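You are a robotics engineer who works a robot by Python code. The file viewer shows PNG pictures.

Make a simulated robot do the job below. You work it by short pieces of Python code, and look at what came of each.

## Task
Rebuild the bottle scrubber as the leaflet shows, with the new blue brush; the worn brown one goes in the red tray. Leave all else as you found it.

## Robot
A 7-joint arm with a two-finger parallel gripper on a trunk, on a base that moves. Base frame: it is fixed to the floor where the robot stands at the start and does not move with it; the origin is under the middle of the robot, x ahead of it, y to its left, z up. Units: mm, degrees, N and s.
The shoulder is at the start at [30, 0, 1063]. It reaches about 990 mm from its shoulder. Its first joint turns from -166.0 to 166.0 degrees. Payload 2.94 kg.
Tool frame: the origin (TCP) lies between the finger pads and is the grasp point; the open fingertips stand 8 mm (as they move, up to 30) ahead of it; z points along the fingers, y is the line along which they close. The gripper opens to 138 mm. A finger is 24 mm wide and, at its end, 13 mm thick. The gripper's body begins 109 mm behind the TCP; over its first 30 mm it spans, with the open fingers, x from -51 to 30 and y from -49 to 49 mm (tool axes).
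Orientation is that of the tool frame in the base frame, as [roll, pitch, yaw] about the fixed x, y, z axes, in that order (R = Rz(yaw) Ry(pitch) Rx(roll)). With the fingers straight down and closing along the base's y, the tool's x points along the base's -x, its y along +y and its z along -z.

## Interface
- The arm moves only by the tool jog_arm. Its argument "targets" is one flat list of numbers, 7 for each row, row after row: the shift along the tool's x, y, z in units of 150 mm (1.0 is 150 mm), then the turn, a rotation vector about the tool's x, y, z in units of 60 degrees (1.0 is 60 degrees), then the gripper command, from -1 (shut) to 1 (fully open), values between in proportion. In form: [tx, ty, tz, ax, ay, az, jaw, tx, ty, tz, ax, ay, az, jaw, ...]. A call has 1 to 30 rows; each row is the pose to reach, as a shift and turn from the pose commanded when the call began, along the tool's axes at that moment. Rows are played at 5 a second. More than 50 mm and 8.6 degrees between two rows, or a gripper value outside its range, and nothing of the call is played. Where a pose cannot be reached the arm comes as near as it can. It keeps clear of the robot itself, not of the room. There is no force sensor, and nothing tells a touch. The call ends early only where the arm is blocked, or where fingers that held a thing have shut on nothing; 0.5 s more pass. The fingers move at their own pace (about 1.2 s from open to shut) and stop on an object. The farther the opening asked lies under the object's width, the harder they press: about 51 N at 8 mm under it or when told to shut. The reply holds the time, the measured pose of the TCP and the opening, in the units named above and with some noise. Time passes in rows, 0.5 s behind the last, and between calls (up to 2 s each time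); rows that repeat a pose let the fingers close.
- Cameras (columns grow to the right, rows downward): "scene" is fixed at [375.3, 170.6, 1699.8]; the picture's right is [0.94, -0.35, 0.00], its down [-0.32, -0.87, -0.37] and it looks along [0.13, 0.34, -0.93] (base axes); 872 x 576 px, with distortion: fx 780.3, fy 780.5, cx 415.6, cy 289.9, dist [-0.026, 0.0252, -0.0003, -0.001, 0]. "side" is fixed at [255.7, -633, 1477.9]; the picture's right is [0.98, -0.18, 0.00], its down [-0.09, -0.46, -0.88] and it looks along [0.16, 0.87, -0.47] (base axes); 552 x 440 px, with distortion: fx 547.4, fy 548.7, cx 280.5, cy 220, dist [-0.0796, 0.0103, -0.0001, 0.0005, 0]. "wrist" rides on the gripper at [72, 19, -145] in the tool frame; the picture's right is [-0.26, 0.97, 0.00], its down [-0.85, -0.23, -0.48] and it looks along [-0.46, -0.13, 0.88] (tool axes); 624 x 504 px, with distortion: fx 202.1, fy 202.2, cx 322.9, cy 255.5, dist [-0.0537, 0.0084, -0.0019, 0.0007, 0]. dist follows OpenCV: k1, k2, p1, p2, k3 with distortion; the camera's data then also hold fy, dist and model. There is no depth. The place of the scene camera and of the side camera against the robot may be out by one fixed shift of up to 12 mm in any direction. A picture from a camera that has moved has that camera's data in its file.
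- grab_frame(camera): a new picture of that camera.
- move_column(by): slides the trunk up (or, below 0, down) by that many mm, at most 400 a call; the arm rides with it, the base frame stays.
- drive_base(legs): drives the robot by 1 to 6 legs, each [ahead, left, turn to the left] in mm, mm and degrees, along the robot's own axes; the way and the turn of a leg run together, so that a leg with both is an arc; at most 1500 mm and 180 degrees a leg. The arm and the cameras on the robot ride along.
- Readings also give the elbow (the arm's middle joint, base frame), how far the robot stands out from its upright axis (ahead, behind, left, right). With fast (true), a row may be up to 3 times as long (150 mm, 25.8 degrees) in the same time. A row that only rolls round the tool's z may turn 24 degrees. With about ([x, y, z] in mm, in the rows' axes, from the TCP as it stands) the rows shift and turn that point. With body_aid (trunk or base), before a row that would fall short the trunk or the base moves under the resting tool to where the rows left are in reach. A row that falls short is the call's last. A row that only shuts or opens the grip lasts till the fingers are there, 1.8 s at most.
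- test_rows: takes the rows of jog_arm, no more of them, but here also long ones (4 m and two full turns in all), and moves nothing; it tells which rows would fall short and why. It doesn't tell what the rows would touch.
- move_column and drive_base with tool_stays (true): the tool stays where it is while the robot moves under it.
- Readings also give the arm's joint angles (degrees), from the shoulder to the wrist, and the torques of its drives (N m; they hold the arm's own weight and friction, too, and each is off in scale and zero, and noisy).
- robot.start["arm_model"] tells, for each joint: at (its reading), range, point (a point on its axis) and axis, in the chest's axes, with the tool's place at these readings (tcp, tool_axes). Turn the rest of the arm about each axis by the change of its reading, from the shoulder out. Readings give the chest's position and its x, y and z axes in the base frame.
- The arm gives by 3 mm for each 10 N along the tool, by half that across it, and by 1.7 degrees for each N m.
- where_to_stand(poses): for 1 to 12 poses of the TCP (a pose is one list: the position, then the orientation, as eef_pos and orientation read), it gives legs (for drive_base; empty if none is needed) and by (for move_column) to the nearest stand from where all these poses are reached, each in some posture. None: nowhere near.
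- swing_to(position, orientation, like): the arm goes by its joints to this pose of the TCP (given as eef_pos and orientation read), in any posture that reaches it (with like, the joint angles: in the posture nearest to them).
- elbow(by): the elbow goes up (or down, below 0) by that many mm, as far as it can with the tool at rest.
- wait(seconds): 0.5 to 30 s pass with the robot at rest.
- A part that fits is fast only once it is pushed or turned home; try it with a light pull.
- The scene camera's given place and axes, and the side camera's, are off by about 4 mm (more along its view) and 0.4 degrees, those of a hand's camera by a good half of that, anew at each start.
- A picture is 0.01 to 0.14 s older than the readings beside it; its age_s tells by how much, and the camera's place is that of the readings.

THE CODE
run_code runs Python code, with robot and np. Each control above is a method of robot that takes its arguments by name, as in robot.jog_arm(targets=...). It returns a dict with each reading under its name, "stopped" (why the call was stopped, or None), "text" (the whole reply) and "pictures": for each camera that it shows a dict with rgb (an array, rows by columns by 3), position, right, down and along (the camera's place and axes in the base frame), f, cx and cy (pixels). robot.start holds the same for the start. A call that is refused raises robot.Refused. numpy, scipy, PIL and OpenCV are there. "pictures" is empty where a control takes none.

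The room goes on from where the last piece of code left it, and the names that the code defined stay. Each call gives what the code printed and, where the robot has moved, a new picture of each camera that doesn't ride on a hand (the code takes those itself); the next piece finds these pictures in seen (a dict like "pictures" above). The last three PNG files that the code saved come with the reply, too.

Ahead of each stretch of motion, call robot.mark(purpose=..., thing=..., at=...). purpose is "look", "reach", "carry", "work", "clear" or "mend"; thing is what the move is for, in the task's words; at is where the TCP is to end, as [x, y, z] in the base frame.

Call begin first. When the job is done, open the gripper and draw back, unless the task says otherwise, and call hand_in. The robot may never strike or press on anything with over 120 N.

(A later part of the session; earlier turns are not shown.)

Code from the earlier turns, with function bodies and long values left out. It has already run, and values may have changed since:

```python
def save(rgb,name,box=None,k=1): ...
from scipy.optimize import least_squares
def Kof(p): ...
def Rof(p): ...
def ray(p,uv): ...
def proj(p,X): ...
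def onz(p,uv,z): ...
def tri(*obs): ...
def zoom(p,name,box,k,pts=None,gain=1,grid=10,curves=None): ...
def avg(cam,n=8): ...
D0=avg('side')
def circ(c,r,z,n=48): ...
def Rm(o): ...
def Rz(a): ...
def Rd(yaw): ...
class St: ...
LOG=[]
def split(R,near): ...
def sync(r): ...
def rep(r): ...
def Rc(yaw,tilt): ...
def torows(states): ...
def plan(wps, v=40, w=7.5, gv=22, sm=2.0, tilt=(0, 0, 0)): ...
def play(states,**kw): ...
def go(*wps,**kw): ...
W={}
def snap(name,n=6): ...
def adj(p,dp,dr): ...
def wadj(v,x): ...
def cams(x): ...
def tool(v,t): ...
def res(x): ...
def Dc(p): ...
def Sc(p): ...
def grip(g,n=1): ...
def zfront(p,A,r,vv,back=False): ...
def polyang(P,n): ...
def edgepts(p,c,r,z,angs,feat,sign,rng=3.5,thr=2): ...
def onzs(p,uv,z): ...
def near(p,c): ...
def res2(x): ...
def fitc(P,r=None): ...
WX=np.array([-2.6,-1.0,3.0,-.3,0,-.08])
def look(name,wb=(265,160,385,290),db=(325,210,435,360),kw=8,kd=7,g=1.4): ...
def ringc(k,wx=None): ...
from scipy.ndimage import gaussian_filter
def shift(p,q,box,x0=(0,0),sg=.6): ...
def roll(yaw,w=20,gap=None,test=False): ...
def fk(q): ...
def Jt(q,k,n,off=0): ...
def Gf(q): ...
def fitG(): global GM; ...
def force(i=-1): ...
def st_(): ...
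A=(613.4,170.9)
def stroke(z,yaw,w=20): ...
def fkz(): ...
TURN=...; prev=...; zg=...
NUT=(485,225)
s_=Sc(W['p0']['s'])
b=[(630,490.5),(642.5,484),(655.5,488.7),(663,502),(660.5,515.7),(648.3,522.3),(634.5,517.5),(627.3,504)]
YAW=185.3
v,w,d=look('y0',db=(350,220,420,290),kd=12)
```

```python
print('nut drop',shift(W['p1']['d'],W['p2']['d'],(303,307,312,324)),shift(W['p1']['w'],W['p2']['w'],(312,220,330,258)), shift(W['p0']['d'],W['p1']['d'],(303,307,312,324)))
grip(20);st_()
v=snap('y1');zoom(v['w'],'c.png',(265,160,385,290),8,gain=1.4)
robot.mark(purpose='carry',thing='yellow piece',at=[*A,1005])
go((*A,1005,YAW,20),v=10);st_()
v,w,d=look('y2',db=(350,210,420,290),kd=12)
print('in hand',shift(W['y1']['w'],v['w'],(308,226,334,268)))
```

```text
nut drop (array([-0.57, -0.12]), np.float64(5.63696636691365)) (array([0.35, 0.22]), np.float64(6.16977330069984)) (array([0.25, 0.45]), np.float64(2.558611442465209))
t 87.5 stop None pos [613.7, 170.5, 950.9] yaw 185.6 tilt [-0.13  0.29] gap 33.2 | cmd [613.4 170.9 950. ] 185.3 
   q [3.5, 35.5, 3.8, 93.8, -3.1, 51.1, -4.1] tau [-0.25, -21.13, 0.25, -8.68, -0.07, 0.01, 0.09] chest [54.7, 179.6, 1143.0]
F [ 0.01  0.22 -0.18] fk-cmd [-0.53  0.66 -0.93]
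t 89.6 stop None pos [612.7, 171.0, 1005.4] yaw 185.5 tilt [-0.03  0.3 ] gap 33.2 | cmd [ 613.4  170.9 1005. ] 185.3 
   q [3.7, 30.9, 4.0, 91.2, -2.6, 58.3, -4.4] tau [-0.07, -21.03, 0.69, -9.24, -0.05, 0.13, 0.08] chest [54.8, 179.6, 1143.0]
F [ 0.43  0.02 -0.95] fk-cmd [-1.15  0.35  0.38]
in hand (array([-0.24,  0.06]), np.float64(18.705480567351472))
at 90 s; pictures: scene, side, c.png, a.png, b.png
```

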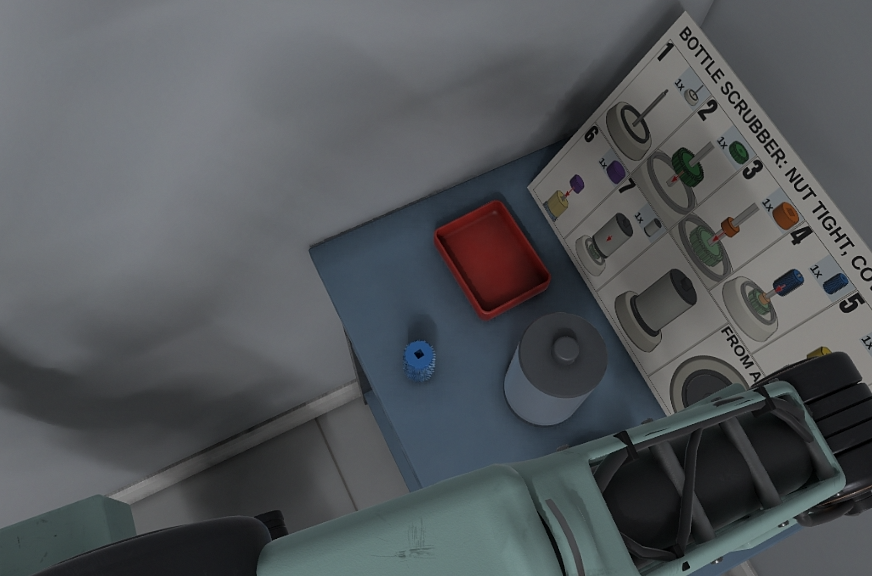

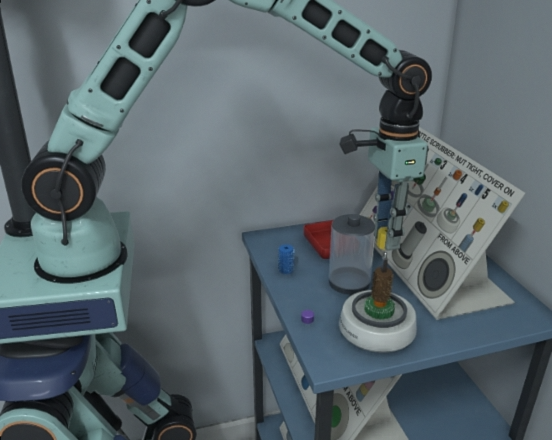

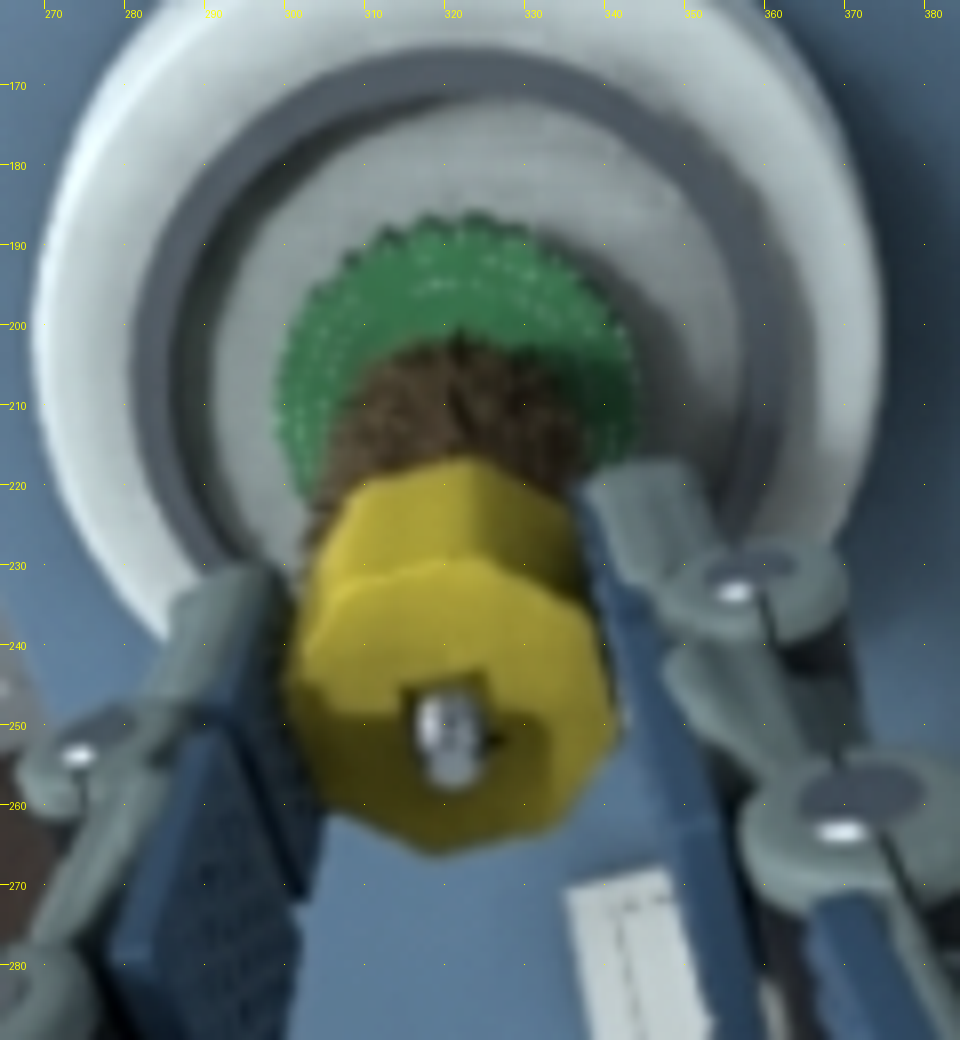

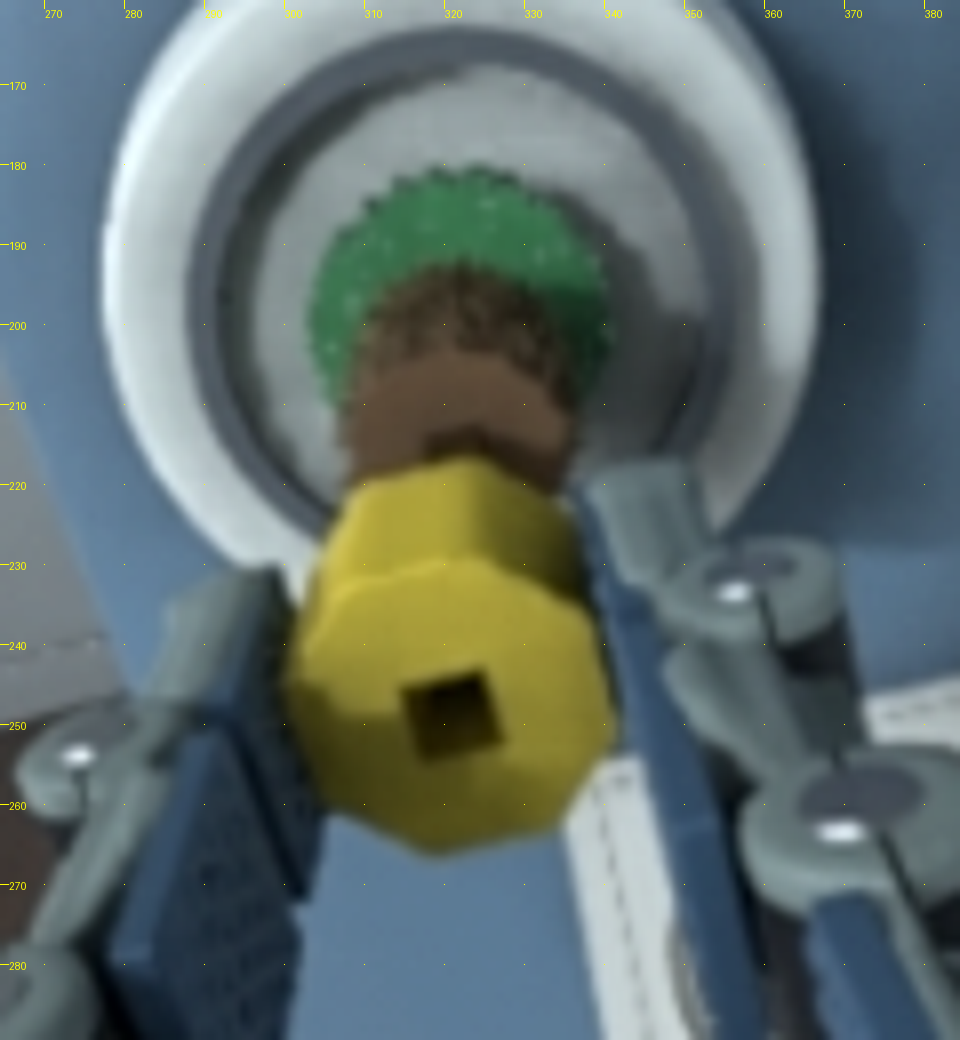

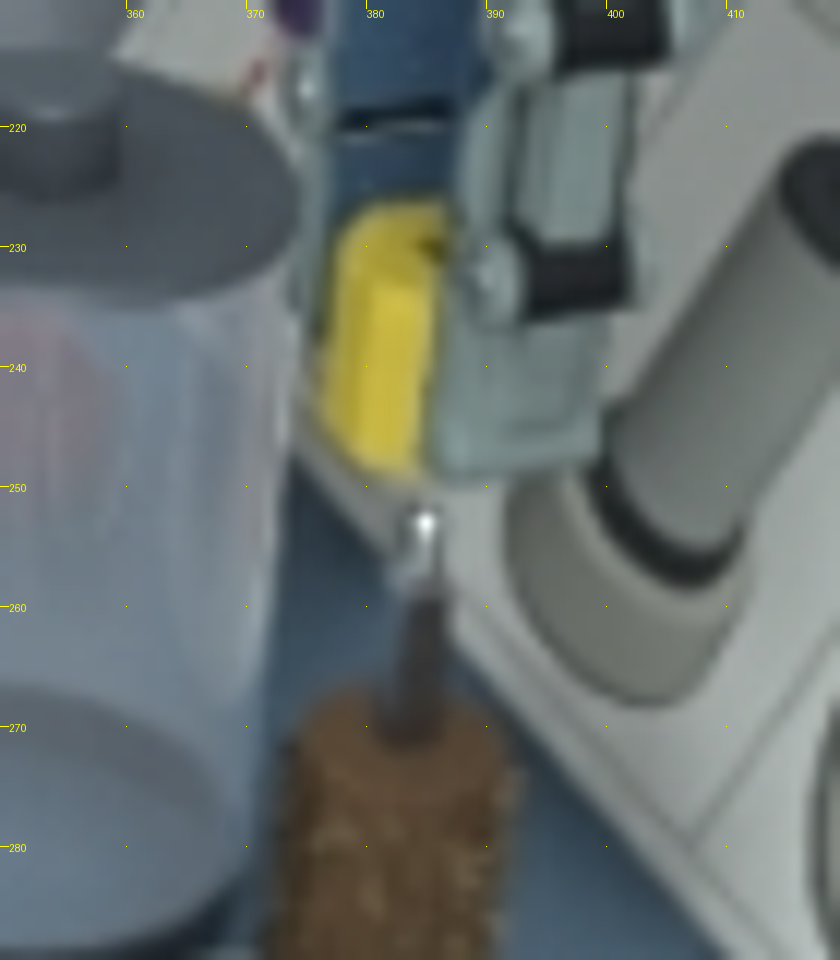

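```python
YEL=(478,318)
robot.mark(purpose='carry',thing='yellow piece',at=[*YEL,813.5])
go((495,285,1008,YAW,20),(*YEL,950,YAW,20),(*YEL,826,YAW,20),(*YEL,813.5,YAW,20,5));st_()
v,w,d=look('y3',db=(270,235,400,335),kd=8)
zoom(v['s'],'c.png',(580,470,675,555),11,gain=1.7)
```

```text
t 92.4 stop None pos [476.0, 317.7, 815.8] yaw 185.5 tilt [-0.13  0.29] gap 33.2 | cmd [478.  318.  813.5] 185.3 
   q [-15.8, 39.5, 4.4, 118.7, -7.7, 22.3, 20.7] tau [-0.51, -17.58, 0.1, -4.76, -0.14, -0.24, 0.1] chest [54.7, 179.6, 1143.1]
F [-1.    0.22  2.72] fk-cmd [-0.78  0.15  1.51]
at 92 s; pictures: scene, side, a.png, b.png, c.png
```

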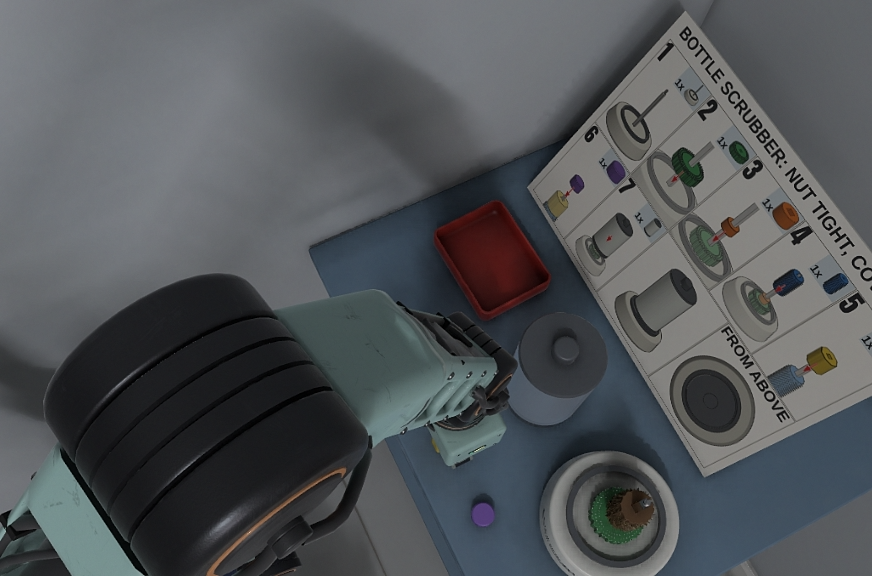

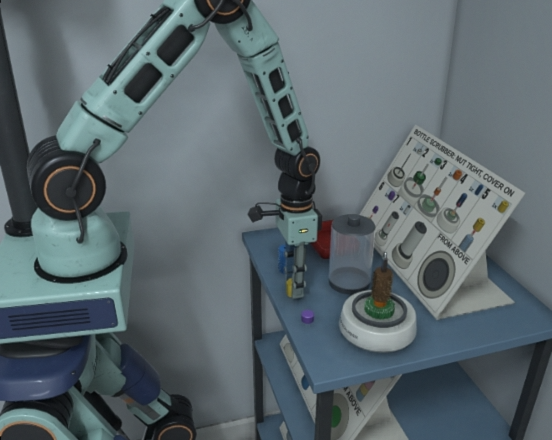

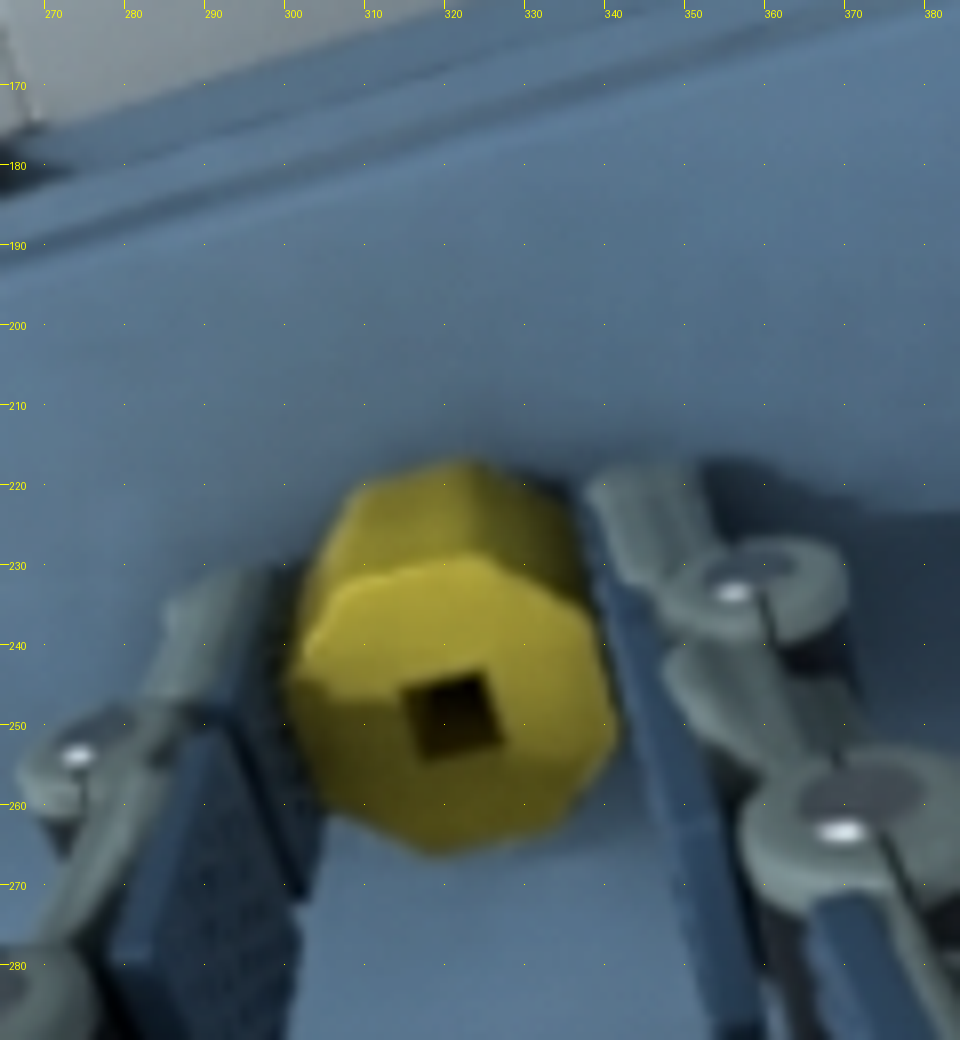

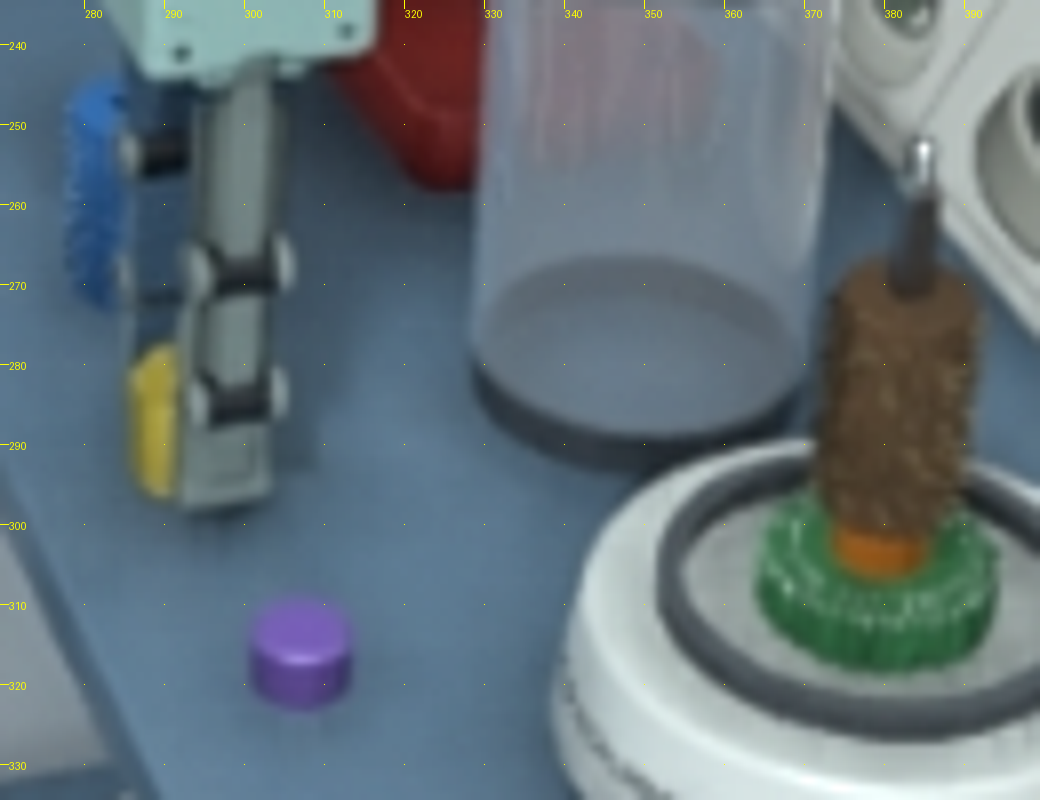

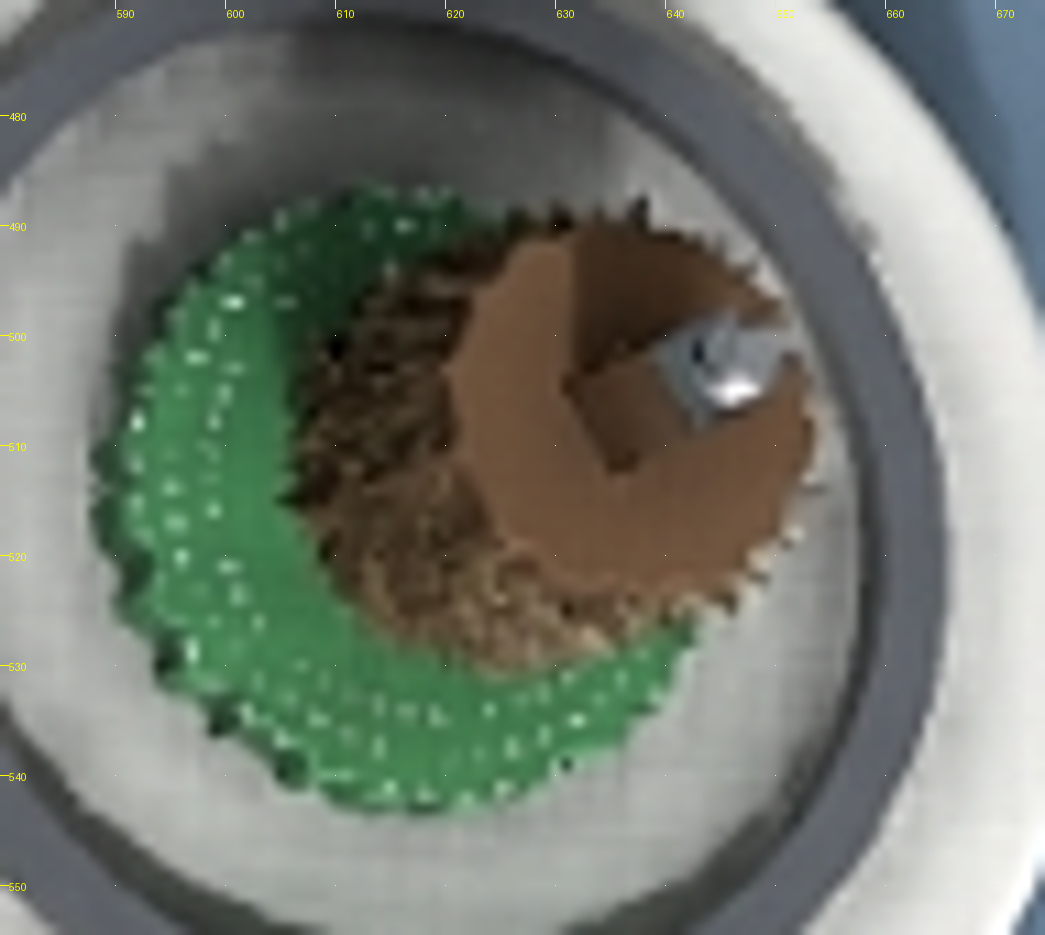

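```python
robot.mark(purpose='clear',thing='yellow piece',at=[*YEL,900])
grip(52);snap('y4')
print(shift(W['y3']['w'],W['y4']['w'],(311,240,331,258)))
robot.mark(purpose='reach',thing='worn brown brush',at=[*A,912])
go((*YEL,855,YAW,52,20),(*YEL,950,YAW,56),(495,285,1012,YAW,56),(*A,1012,YAW,56),(*A,960,YAW,56,25),(*A,912,YAW,54,18));st_()
v=snap('b0');zoom(v['w'],'c.png',(265,160,385,290),8,gain=1.6)
grip(20);st_()
v,w,d=look('b1',db=(350,240,420,320),kd=12,g=1.6)
```

```text
t 93.2 stop None pos [476.8, 317.9, 813.7] yaw 185.5 tilt [-0.13  0.29] gap 52.1 | cmd [478.  318.  813.5] 185.3 
   q [-15.8, 39.7, 4.3, 118.7, -7.7, 22.2, 20.8] tau [-0.19, -19.15, 0.55, -4.93, -0.05, -0.03, 0.12] chest [54.8, 179.6, 1143.0]
(array([0.09, 0.34]), np.float64(9.300435054529967))
t 97.2 stop None pos [613.6, 170.8, 913.0] yaw 185.6 tilt [-0.21  0.08] gap 55.2 | cmd [613.4 170.9 912. ] 185.3 
   q [3.9, 38.9, 4.4, 94.9, -4.1, 46.5, -3.3] tau [0.06, -21.89, 0.39, -7.95, -0.06, -0.06, 0.07] chest [55.5, 178.7, 1142.9]
F [-0.17  0.26 -0.1 ] fk-cmd [-0.2   1.01  0.41]
t 98.2 stop None pos [613.6, 170.7, 913.0] yaw 185.6 tilt [-0.21  0.08] gap 35.7 | cmd [613.4 170.9 912. ] 185.3 
   q [4.0, 38.9, 4.4, 94.9, -4.1, 46.5, -3.3] tau [-0.15, -21.58, 0.53, -8.17, -0.07, 0.0, 0.11] chest [55.5, 178.7, 1142.9]
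F [-0.02  0.17 -0.22] fk-cmd [-0.22  0.09  0.41]
at 98 s; pictures: scene, side, c.png, a.png, b.png
```

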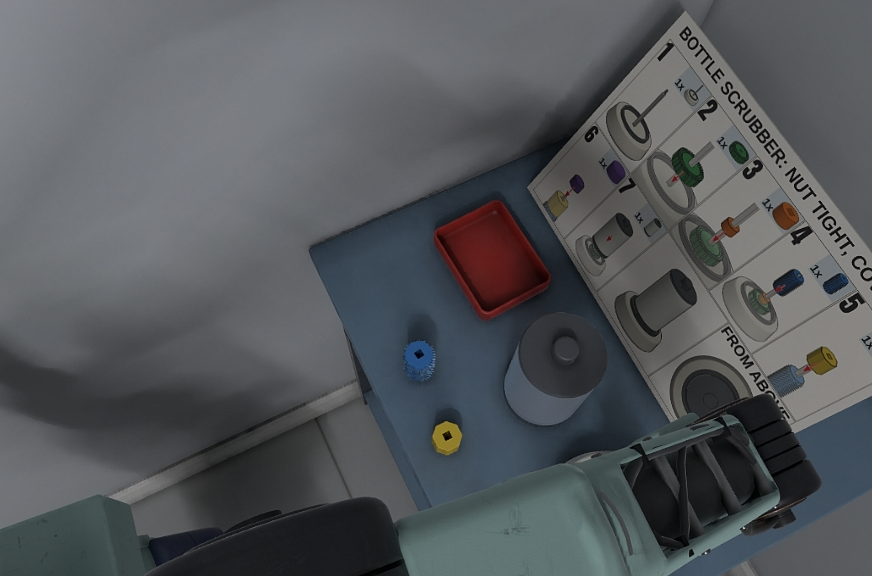

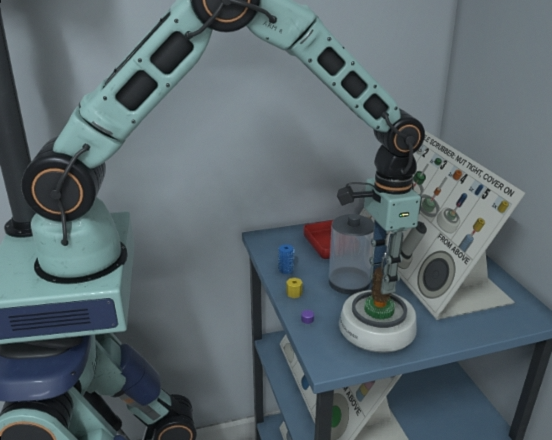

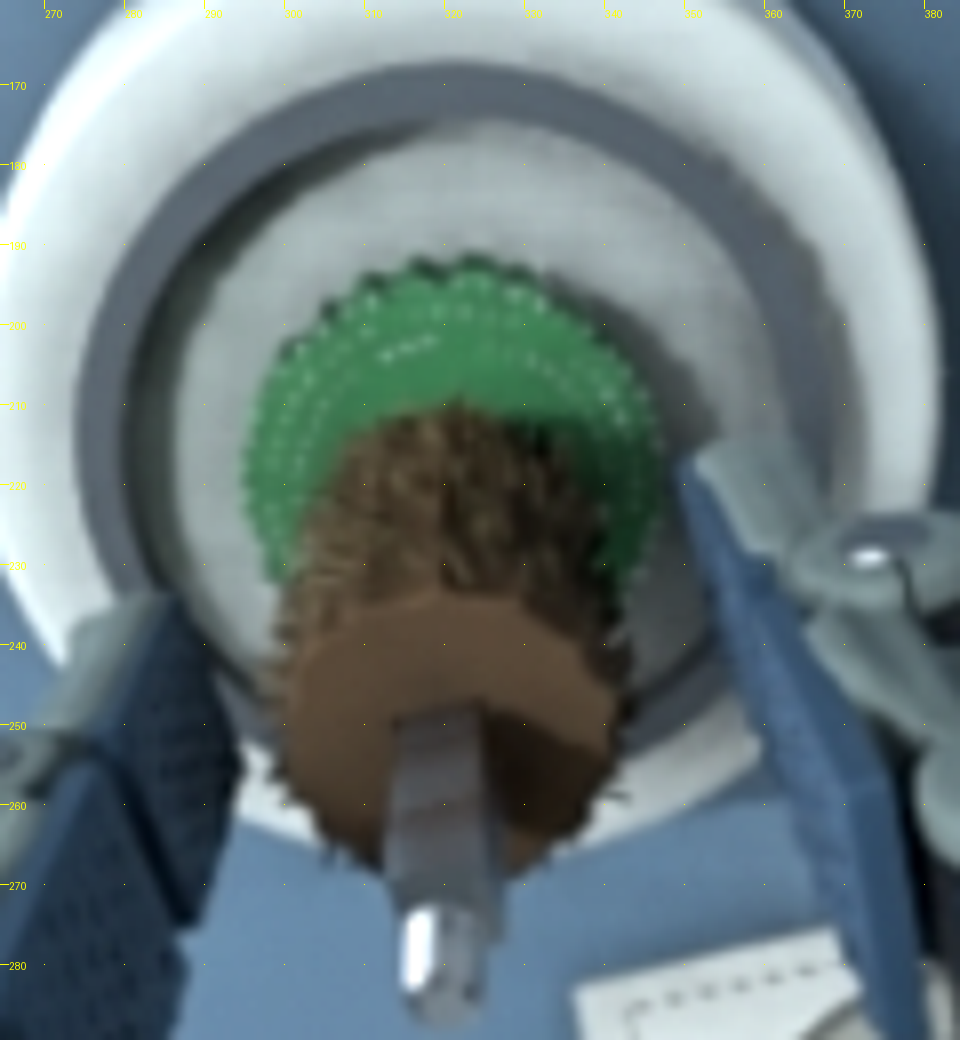

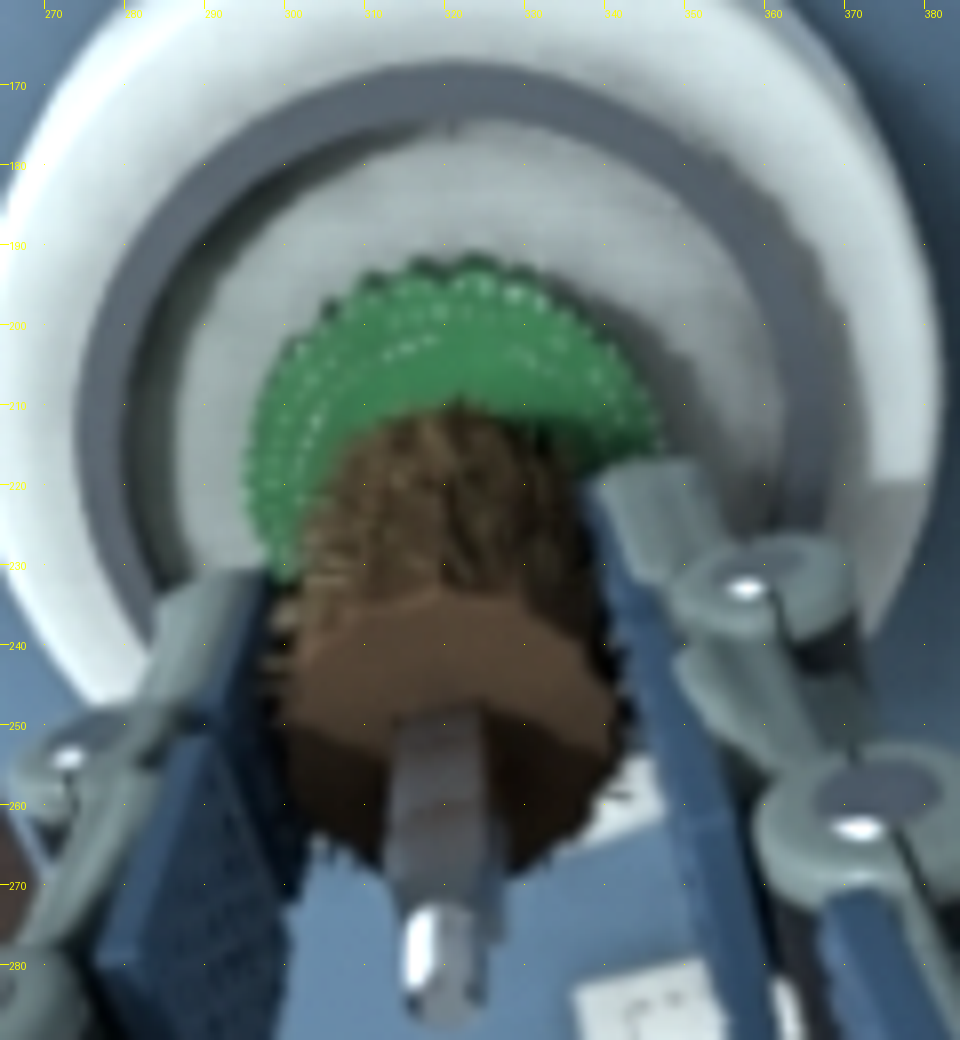

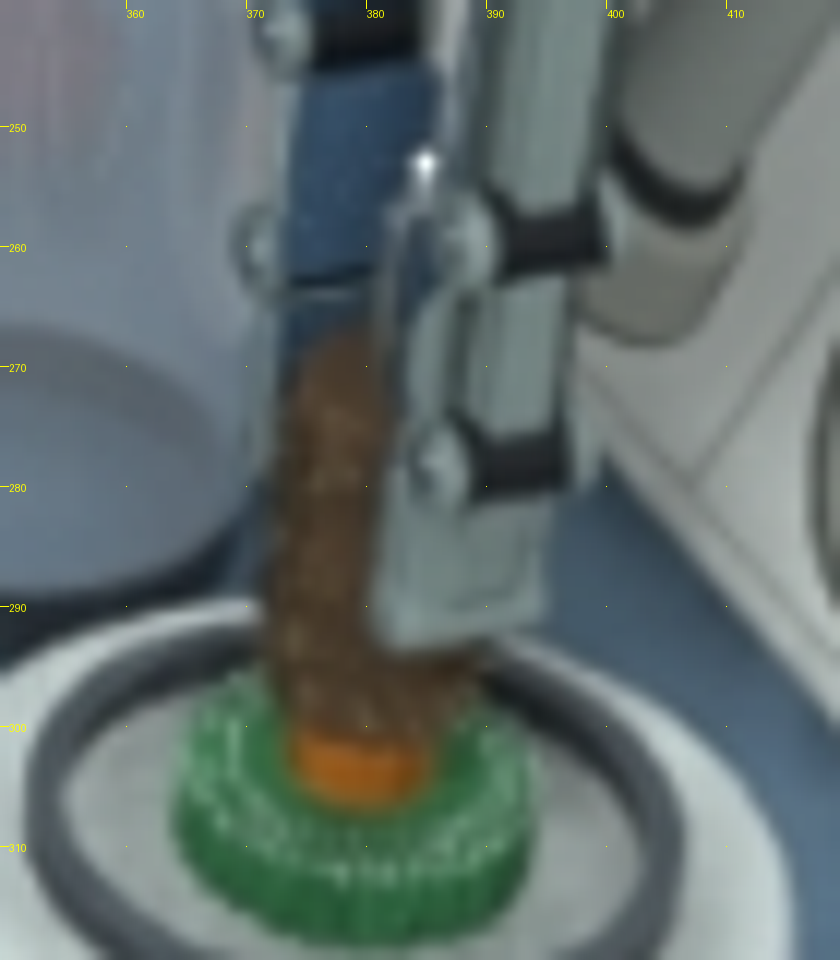

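```python
robot.mark(purpose='carry',thing='worn brown brush',at=[*A,1022])
go((*A,1022,YAW,20),v=14);st_()
v,w,d=look('b2',db=(345,205,425,325),kd=9,g=1.6)
print('base',shift(D0,v['d'],(335,328,420,355)))
```

```text
t 100.5 stop None pos [613.0, 171.1, 1022.5] yaw 185.6 tilt [-0.11  0.09] gap 35.7 | cmd [ 613.4  170.9 1022. ] 185.3 
   q [4.4, 29.6, 5.0, 90.1, -3.0, 60.4, -4.1] tau [-0.34, -19.62, 0.35, -9.79, -0.05, 0.04, 0.1] chest [55.5, 178.7, 1142.9]
F [0.05 0.12 0.17] fk-cmd [0.02 0.66 1.72]
base (array([-0.  ,  0.03]), np.float64(0.7435504055279967))
at 101 s; pictures: scene, side, a.png, b.png
```

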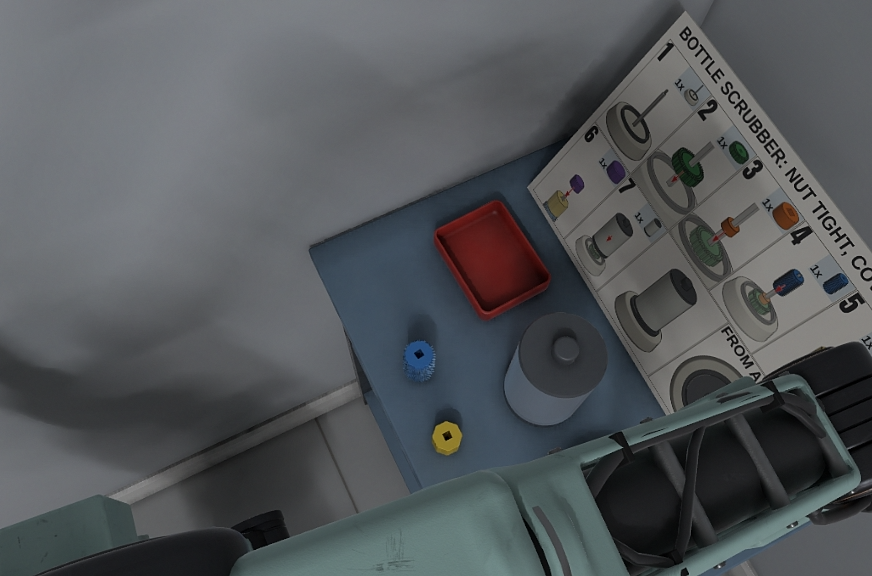

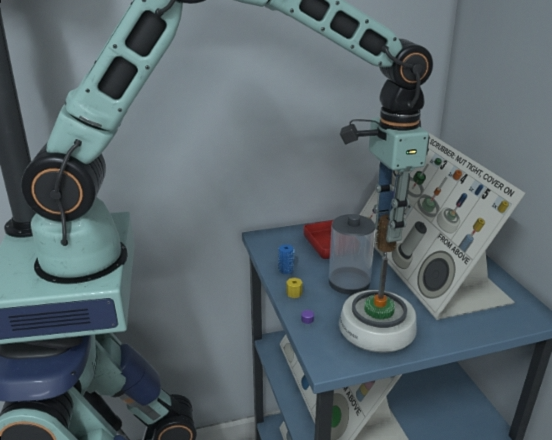

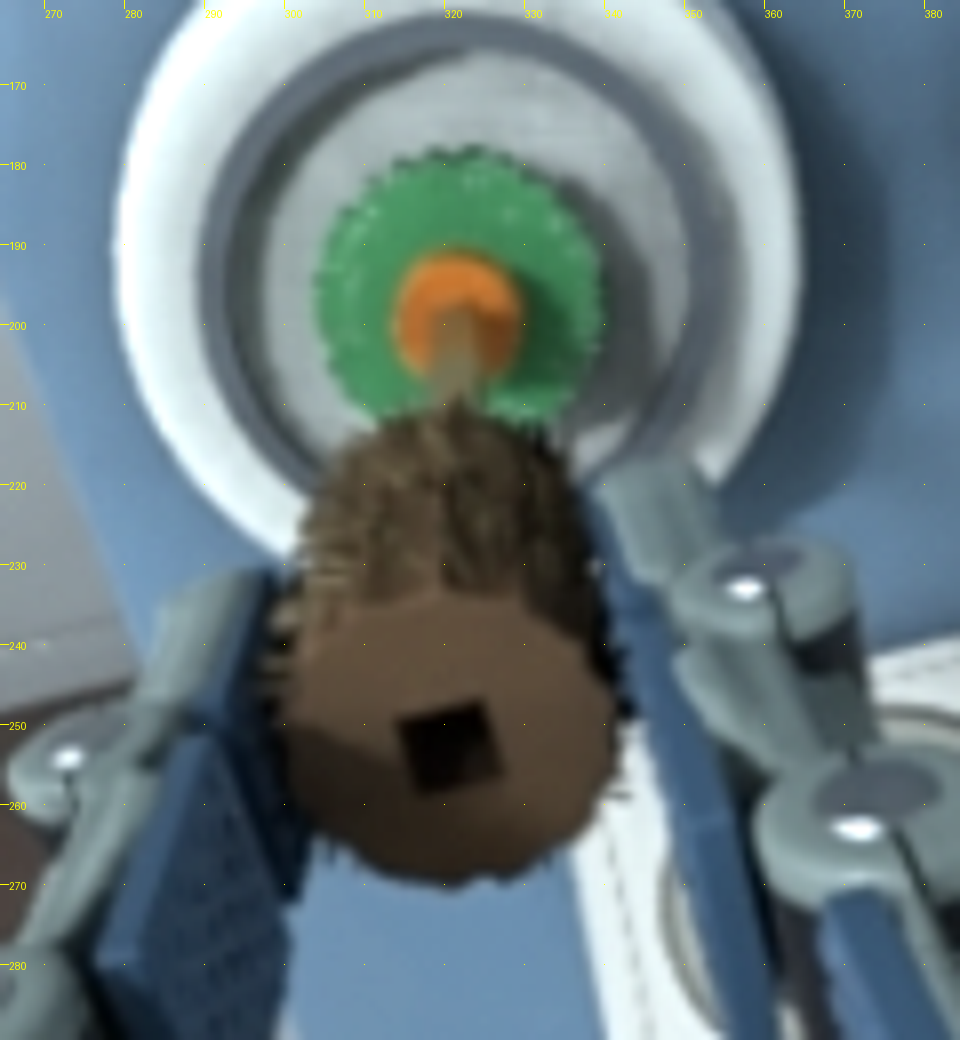

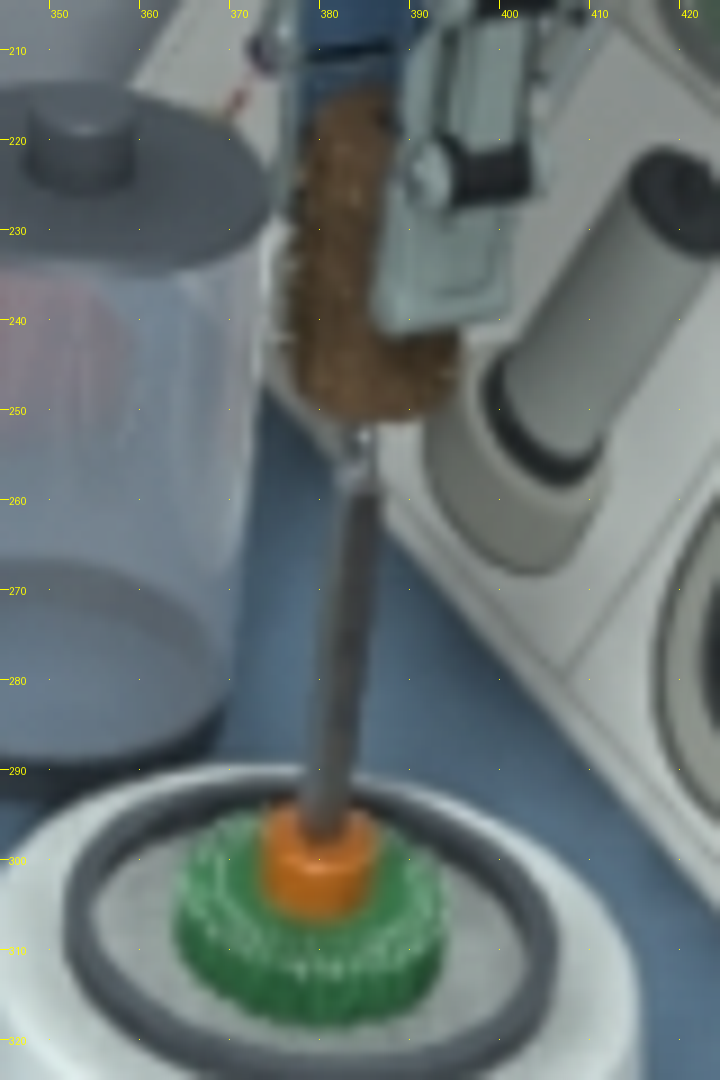

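```python
TR=(608,508)
robot.mark(purpose='carry',thing='worn brown brush',at=[*TR,838.5])
st=plan([(613,185,1042,YAW,20,20),(608,450,1042,190,20),(*TR,970,193,20),(*TR,853,195,20),(*TR,838.5,195,20,5)])
print(robot.test_rows(targets=torows(st))['text'])
play(st);st_()
v,w,d=look('b3',wb=(170,70,420,330),kw=4,db=(270,200,400,300),kd=8,g=1.6)
```

```text
every row is in reach
t 104.5 stop None pos [606.5, 507.0, 841.8] yaw 195.3 tilt [0.19 0.05] gap 35.7 | cmd [608.  508.  838.5] 195.0 
   q [-27.2, 58.0, 8.7, 71.2, -9.1, 51.4, 22.3] tau [-0.3, -23.47, 0.84, -8.02, -0.06, -0.25, 0.07] chest [55.1, 178.5, 1142.9]
F [-0.87 -0.3   3.94] fk-cmd [-1.76  0.94  2.6 ]
at 105 s; pictures: scene, side, a.png, b.png
```

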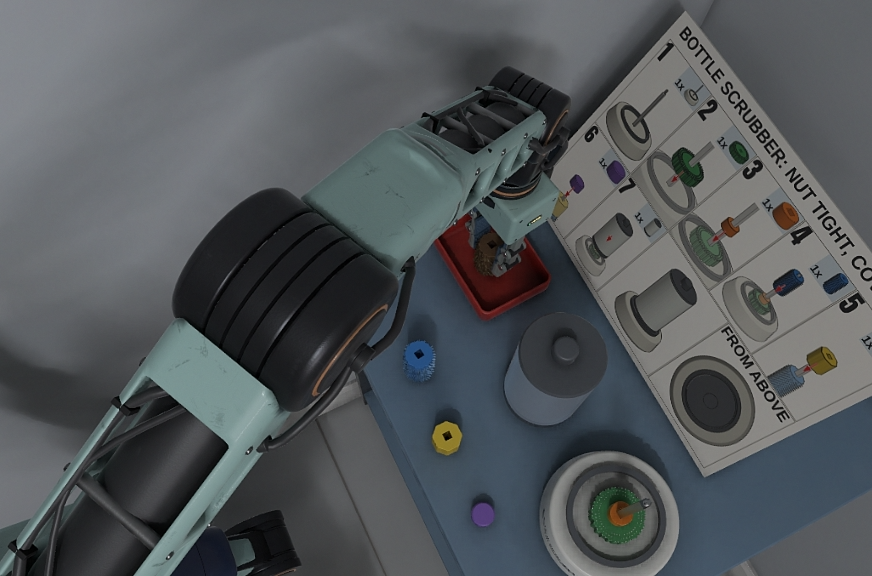

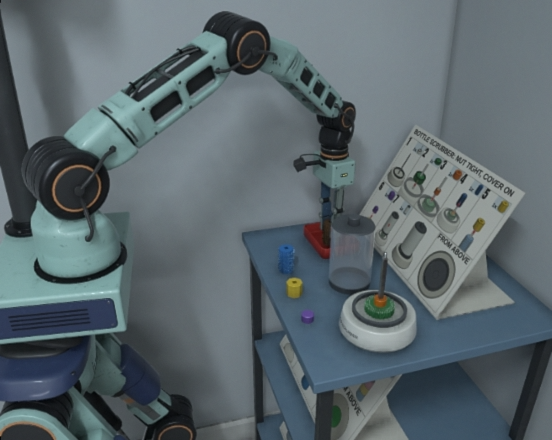

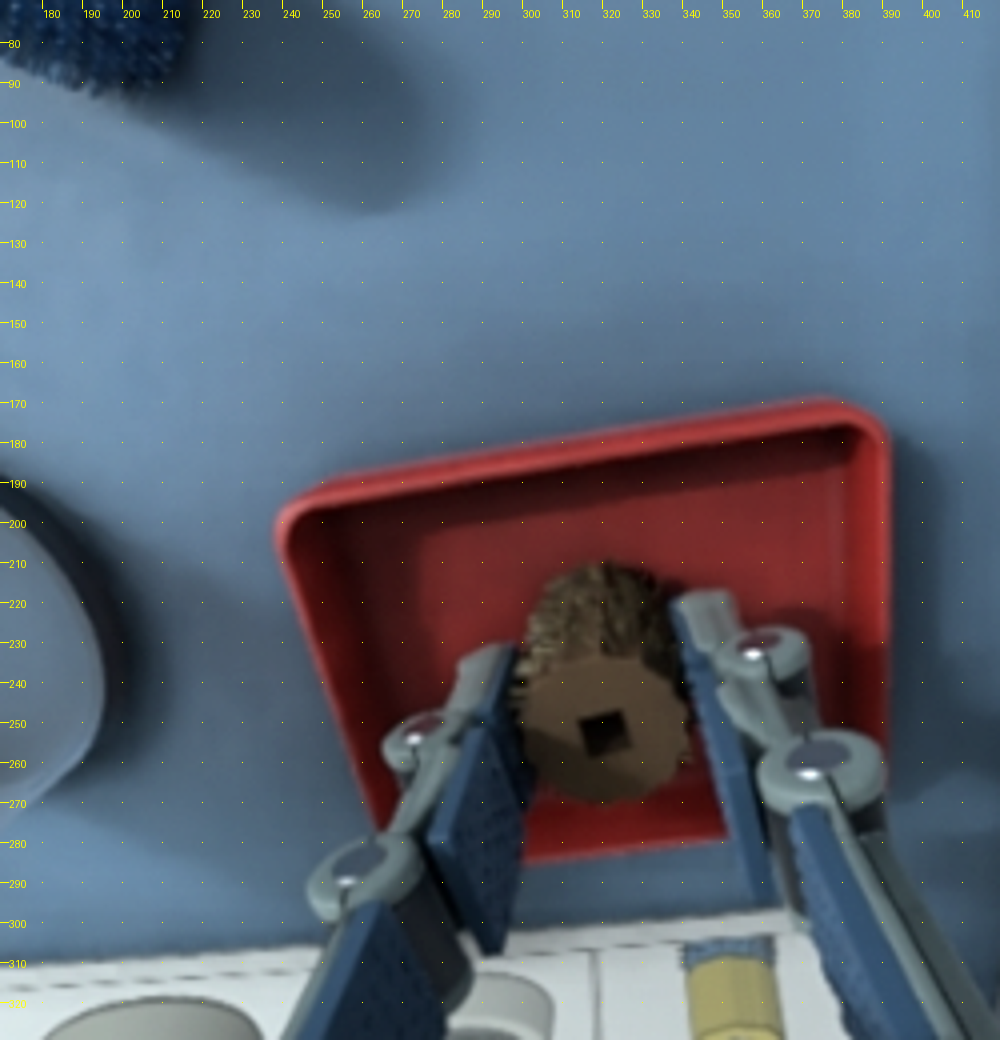

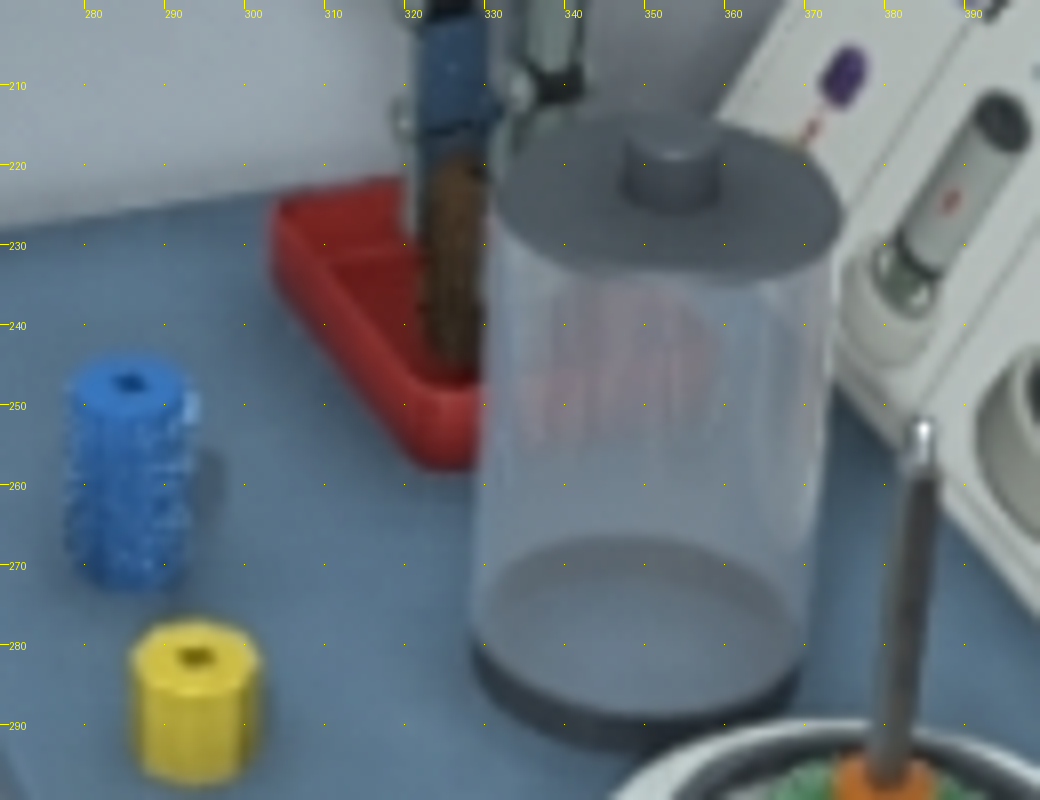

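```python
def sqfit(p,c,z,ang,ch,side=9):
    F=p['rgb'].astype(float)@np.array(ch,float);u=proj(p,[*c,z]);sc=np.linalg.norm(proj(p,[c[0]+1,c[1],z])-u)
    n=int(11*sc)+2;u0,v0=int(u[0])-n,int(u[1])-n;k=5
    vv,uu=np.mgrid[0:(2*n+1)*k,0:(2*n+1)*k];uv=np.stack([u0+(uu.ravel()+.5)/k-.5,v0+(vv.ravel()+.5)/k-.5],1)
    P=onzs(p,uv,z)[:,:2].reshape(*uu.shape,2);T=F[v0:v0+2*n+1,u0:u0+2*n+1]
    Pc=P[k//2::k,k//2::k]-c;M=np.linalg.norm(Pc,axis=2)<9.5
    def g(x):
        a=np.radians(x[2]);Q=(P-x[:2])@np.array([[np.cos(a),-np.sin(a)],[np.sin(a),np.cos(a)]])
        m=np.clip((x[3]/2-abs(Q))*sc*k+.5,0,1).prod(2);m=gaussian_filter(m,abs(x[4])*k)[k//2::k,k//2::k][M]
        X,Y=Pc[M].T;B=np.stack([m,m*X,m*Y,1-m,(1-m)*X,(1-m)*Y],1)
        return B@np.linalg.lstsq(B,T[M],rcond=None)[0]-T[M]
    f=least_squares(g,[*c,ang,side,.7],x_scale=[1,1,10,1,.5],loss='soft_l1',f_scale=4);return np.r_[f.x,np.std(f.fun)]
# wrist camera in a fixed hand frame (TCP at origin, yaw 180)
def handcam(v):
    w=wadj(v,WX);R=Rd(180)@Rm(v['r']['orientation']).T;q=dict(w)
    q['position']=R@(w['position']-v['r']['eef_pos'])
    for k in('right','down','along'): q[k]=R@w[k]
    return q
hs=[handcam(v) for v in W.values()];HC={k:np.mean([h[k] for h in hs],0) for k in('position','right','down','along')};print(HC)
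def H(k): return {**W[k]['w'],**HC}
for k in['b1','b2','b3']:
    s_=Sc(W[k]['s']);print(k,'blue',sqfit(s_,(475.6,412.5),840.5,14,(0,0,1)),'yel',sqfit(s_,onz(s_,(447,436),810.5)[:2],810.5,5,(1,0,0)))
print('blue c1',sqfit(wadj(W['c1'],WX),(475.6,412),840.5,14,(0,0,1)))
print('blue k1',sqfit(wadj(W['k1'],WX),(475.6,412),840.5,14,(0,0,1)))
for k in['y2','y3','y4']: print(k,sqfit(H(k),(0,0),-4.5,0,(1,0,0)))
for k in['b2','b3']: print(k,sqfit(H(k),(0,0),3.5,0,(1,0,0)))
h=H('y4');q=Rz(-5.3)@np.array([475.6-478,412.5-318,0]);f=sqfit(h,q[:2],26.5,9,(0,0,1));print('blue from y4',f,Rz(5.3)[:2,:2]@f[:2]+YEL)
zoom(h,'a.png',(420,200,520,300),9,gain=1.5)
```

```text
{'position': array([-68.98,  18.51, 142.07]), 'right': array([0.26, 0.97, 0.  ]), 'down': array([ 0.85, -0.23,  0.47]), 'along': array([ 0.46, -0.12, -0.88])}
b1 blue [476.   412.8   13.57   8.71   0.51   3.65] yel [475.39 319.     6.58   8.75   0.33   5.43]
b2 blue [476.   412.79  13.67   8.71   0.51   3.61] yel [475.39 319.01   6.61   8.76   0.33   5.41]
b3 blue [475.99 412.78  13.65   8.72   0.5    3.55] yel [475.39 319.     6.58   8.76   0.33   5.42]
blue c1 [474.94 411.97  15.19   8.46   0.92   2.51]
blue k1 [475.49 411.84  13.61   8.38   0.89   1.64]
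y2 [ 1.76 -1.55  0.09  8.9   0.8   7.14]
y3 [ 1.8  -1.64  0.26  8.92  0.81  5.7 ]
y4 [ 2.21 -1.45 -0.07  8.79  0.87  5.82]
b2 [ 1.15 -1.43  0.05  8.78  0.81  3.85]
b3 [ 1.06 -1.35  0.04  8.75  0.8   3.23]
blue from y4 [11.66 94.15  8.4   9.02  0.78  1.67] [480.91 412.82]
at 105 s; pictures: a.png
```

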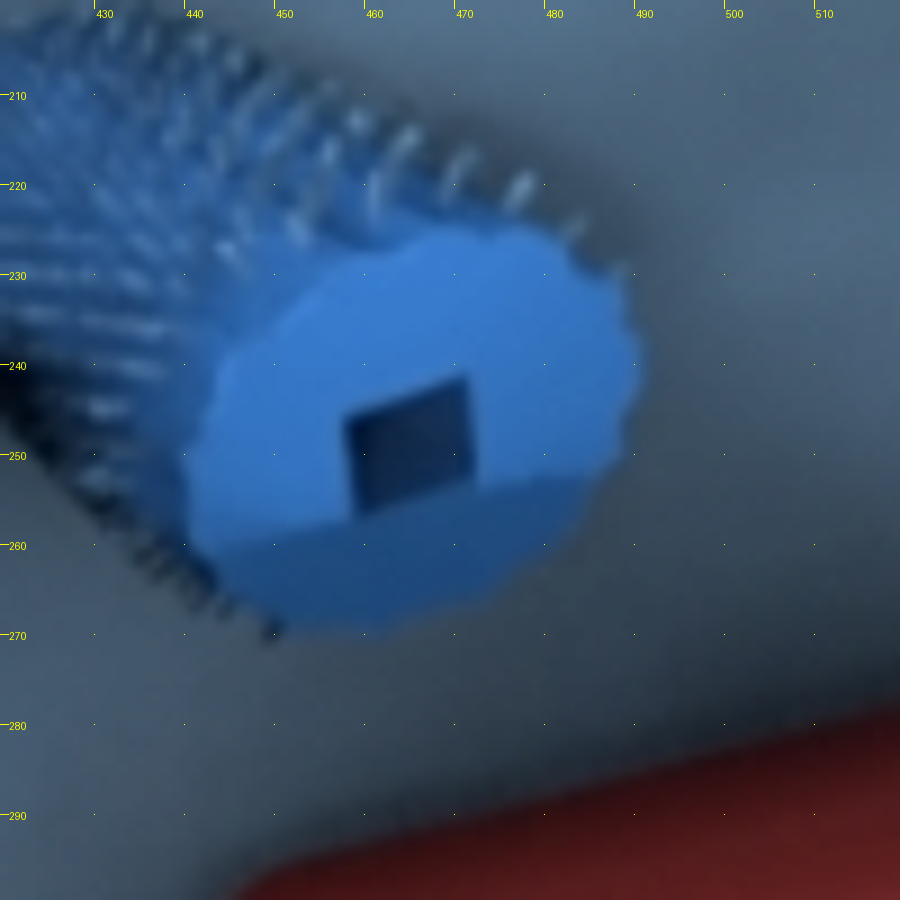

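```python
robot.mark(purpose='clear',thing='worn brown brush',at=[*TR,900])
grip(56)
BL=(478.9,412.3)
robot.mark(purpose='reach',thing='new blue brush',at=[*BL,836.5])
go((*TR,905,195,56,20),(570,500,915,195,56),(*BL,915,193.6,56),(*BL,836.5,193.6,56,18));st_()
v,w,d=look('u0',db=(260,200,390,300),kd=8,g=1.5)
print(sqfit(H('u0'),(1,-1),3.5,0,(0,0,1)),sqfit(H('b2'),(0,0),3.5,0,(1,0,0)))
```

```text
t 105.3 stop None pos [606.6, 508.5, 839.3] yaw 195.3 tilt [0.19 0.05] gap 56.1 | cmd [608.  508.  838.5] 195.0 
   q [-27.2, 58.2, 8.6, 71.1, -9.1, 51.3, 22.3] tau [-0.01, -25.91, 0.98, -8.62, 0.0, -0.06, 0.1] chest [55.5, 178.7, 1142.8]
t 108.6 stop None pos [476.5, 412.9, 837.4] yaw 193.8 tilt [0.03 0.32] gap 56.1 | cmd [478.9 412.3 836.5] 193.6 
   q [-23.9, 40.1, 8.3, 110.8, -10.4, 30.1, 25.5] tau [-0.07, -19.75, 0.77, -6.36, -0.08, -0.05, 0.08] chest [54.7, 178.2, 1143.1]
F [-0.48  0.25 -0.65] fk-cmd [-1.15  0.58  0.75]
[ 0.09 -3.18  0.35  8.54  0.94  3.37] [ 1.15 -1.43  0.05  8.78  0.81  3.85]
at 109 s; pictures: scene, side, a.png, b.png
```

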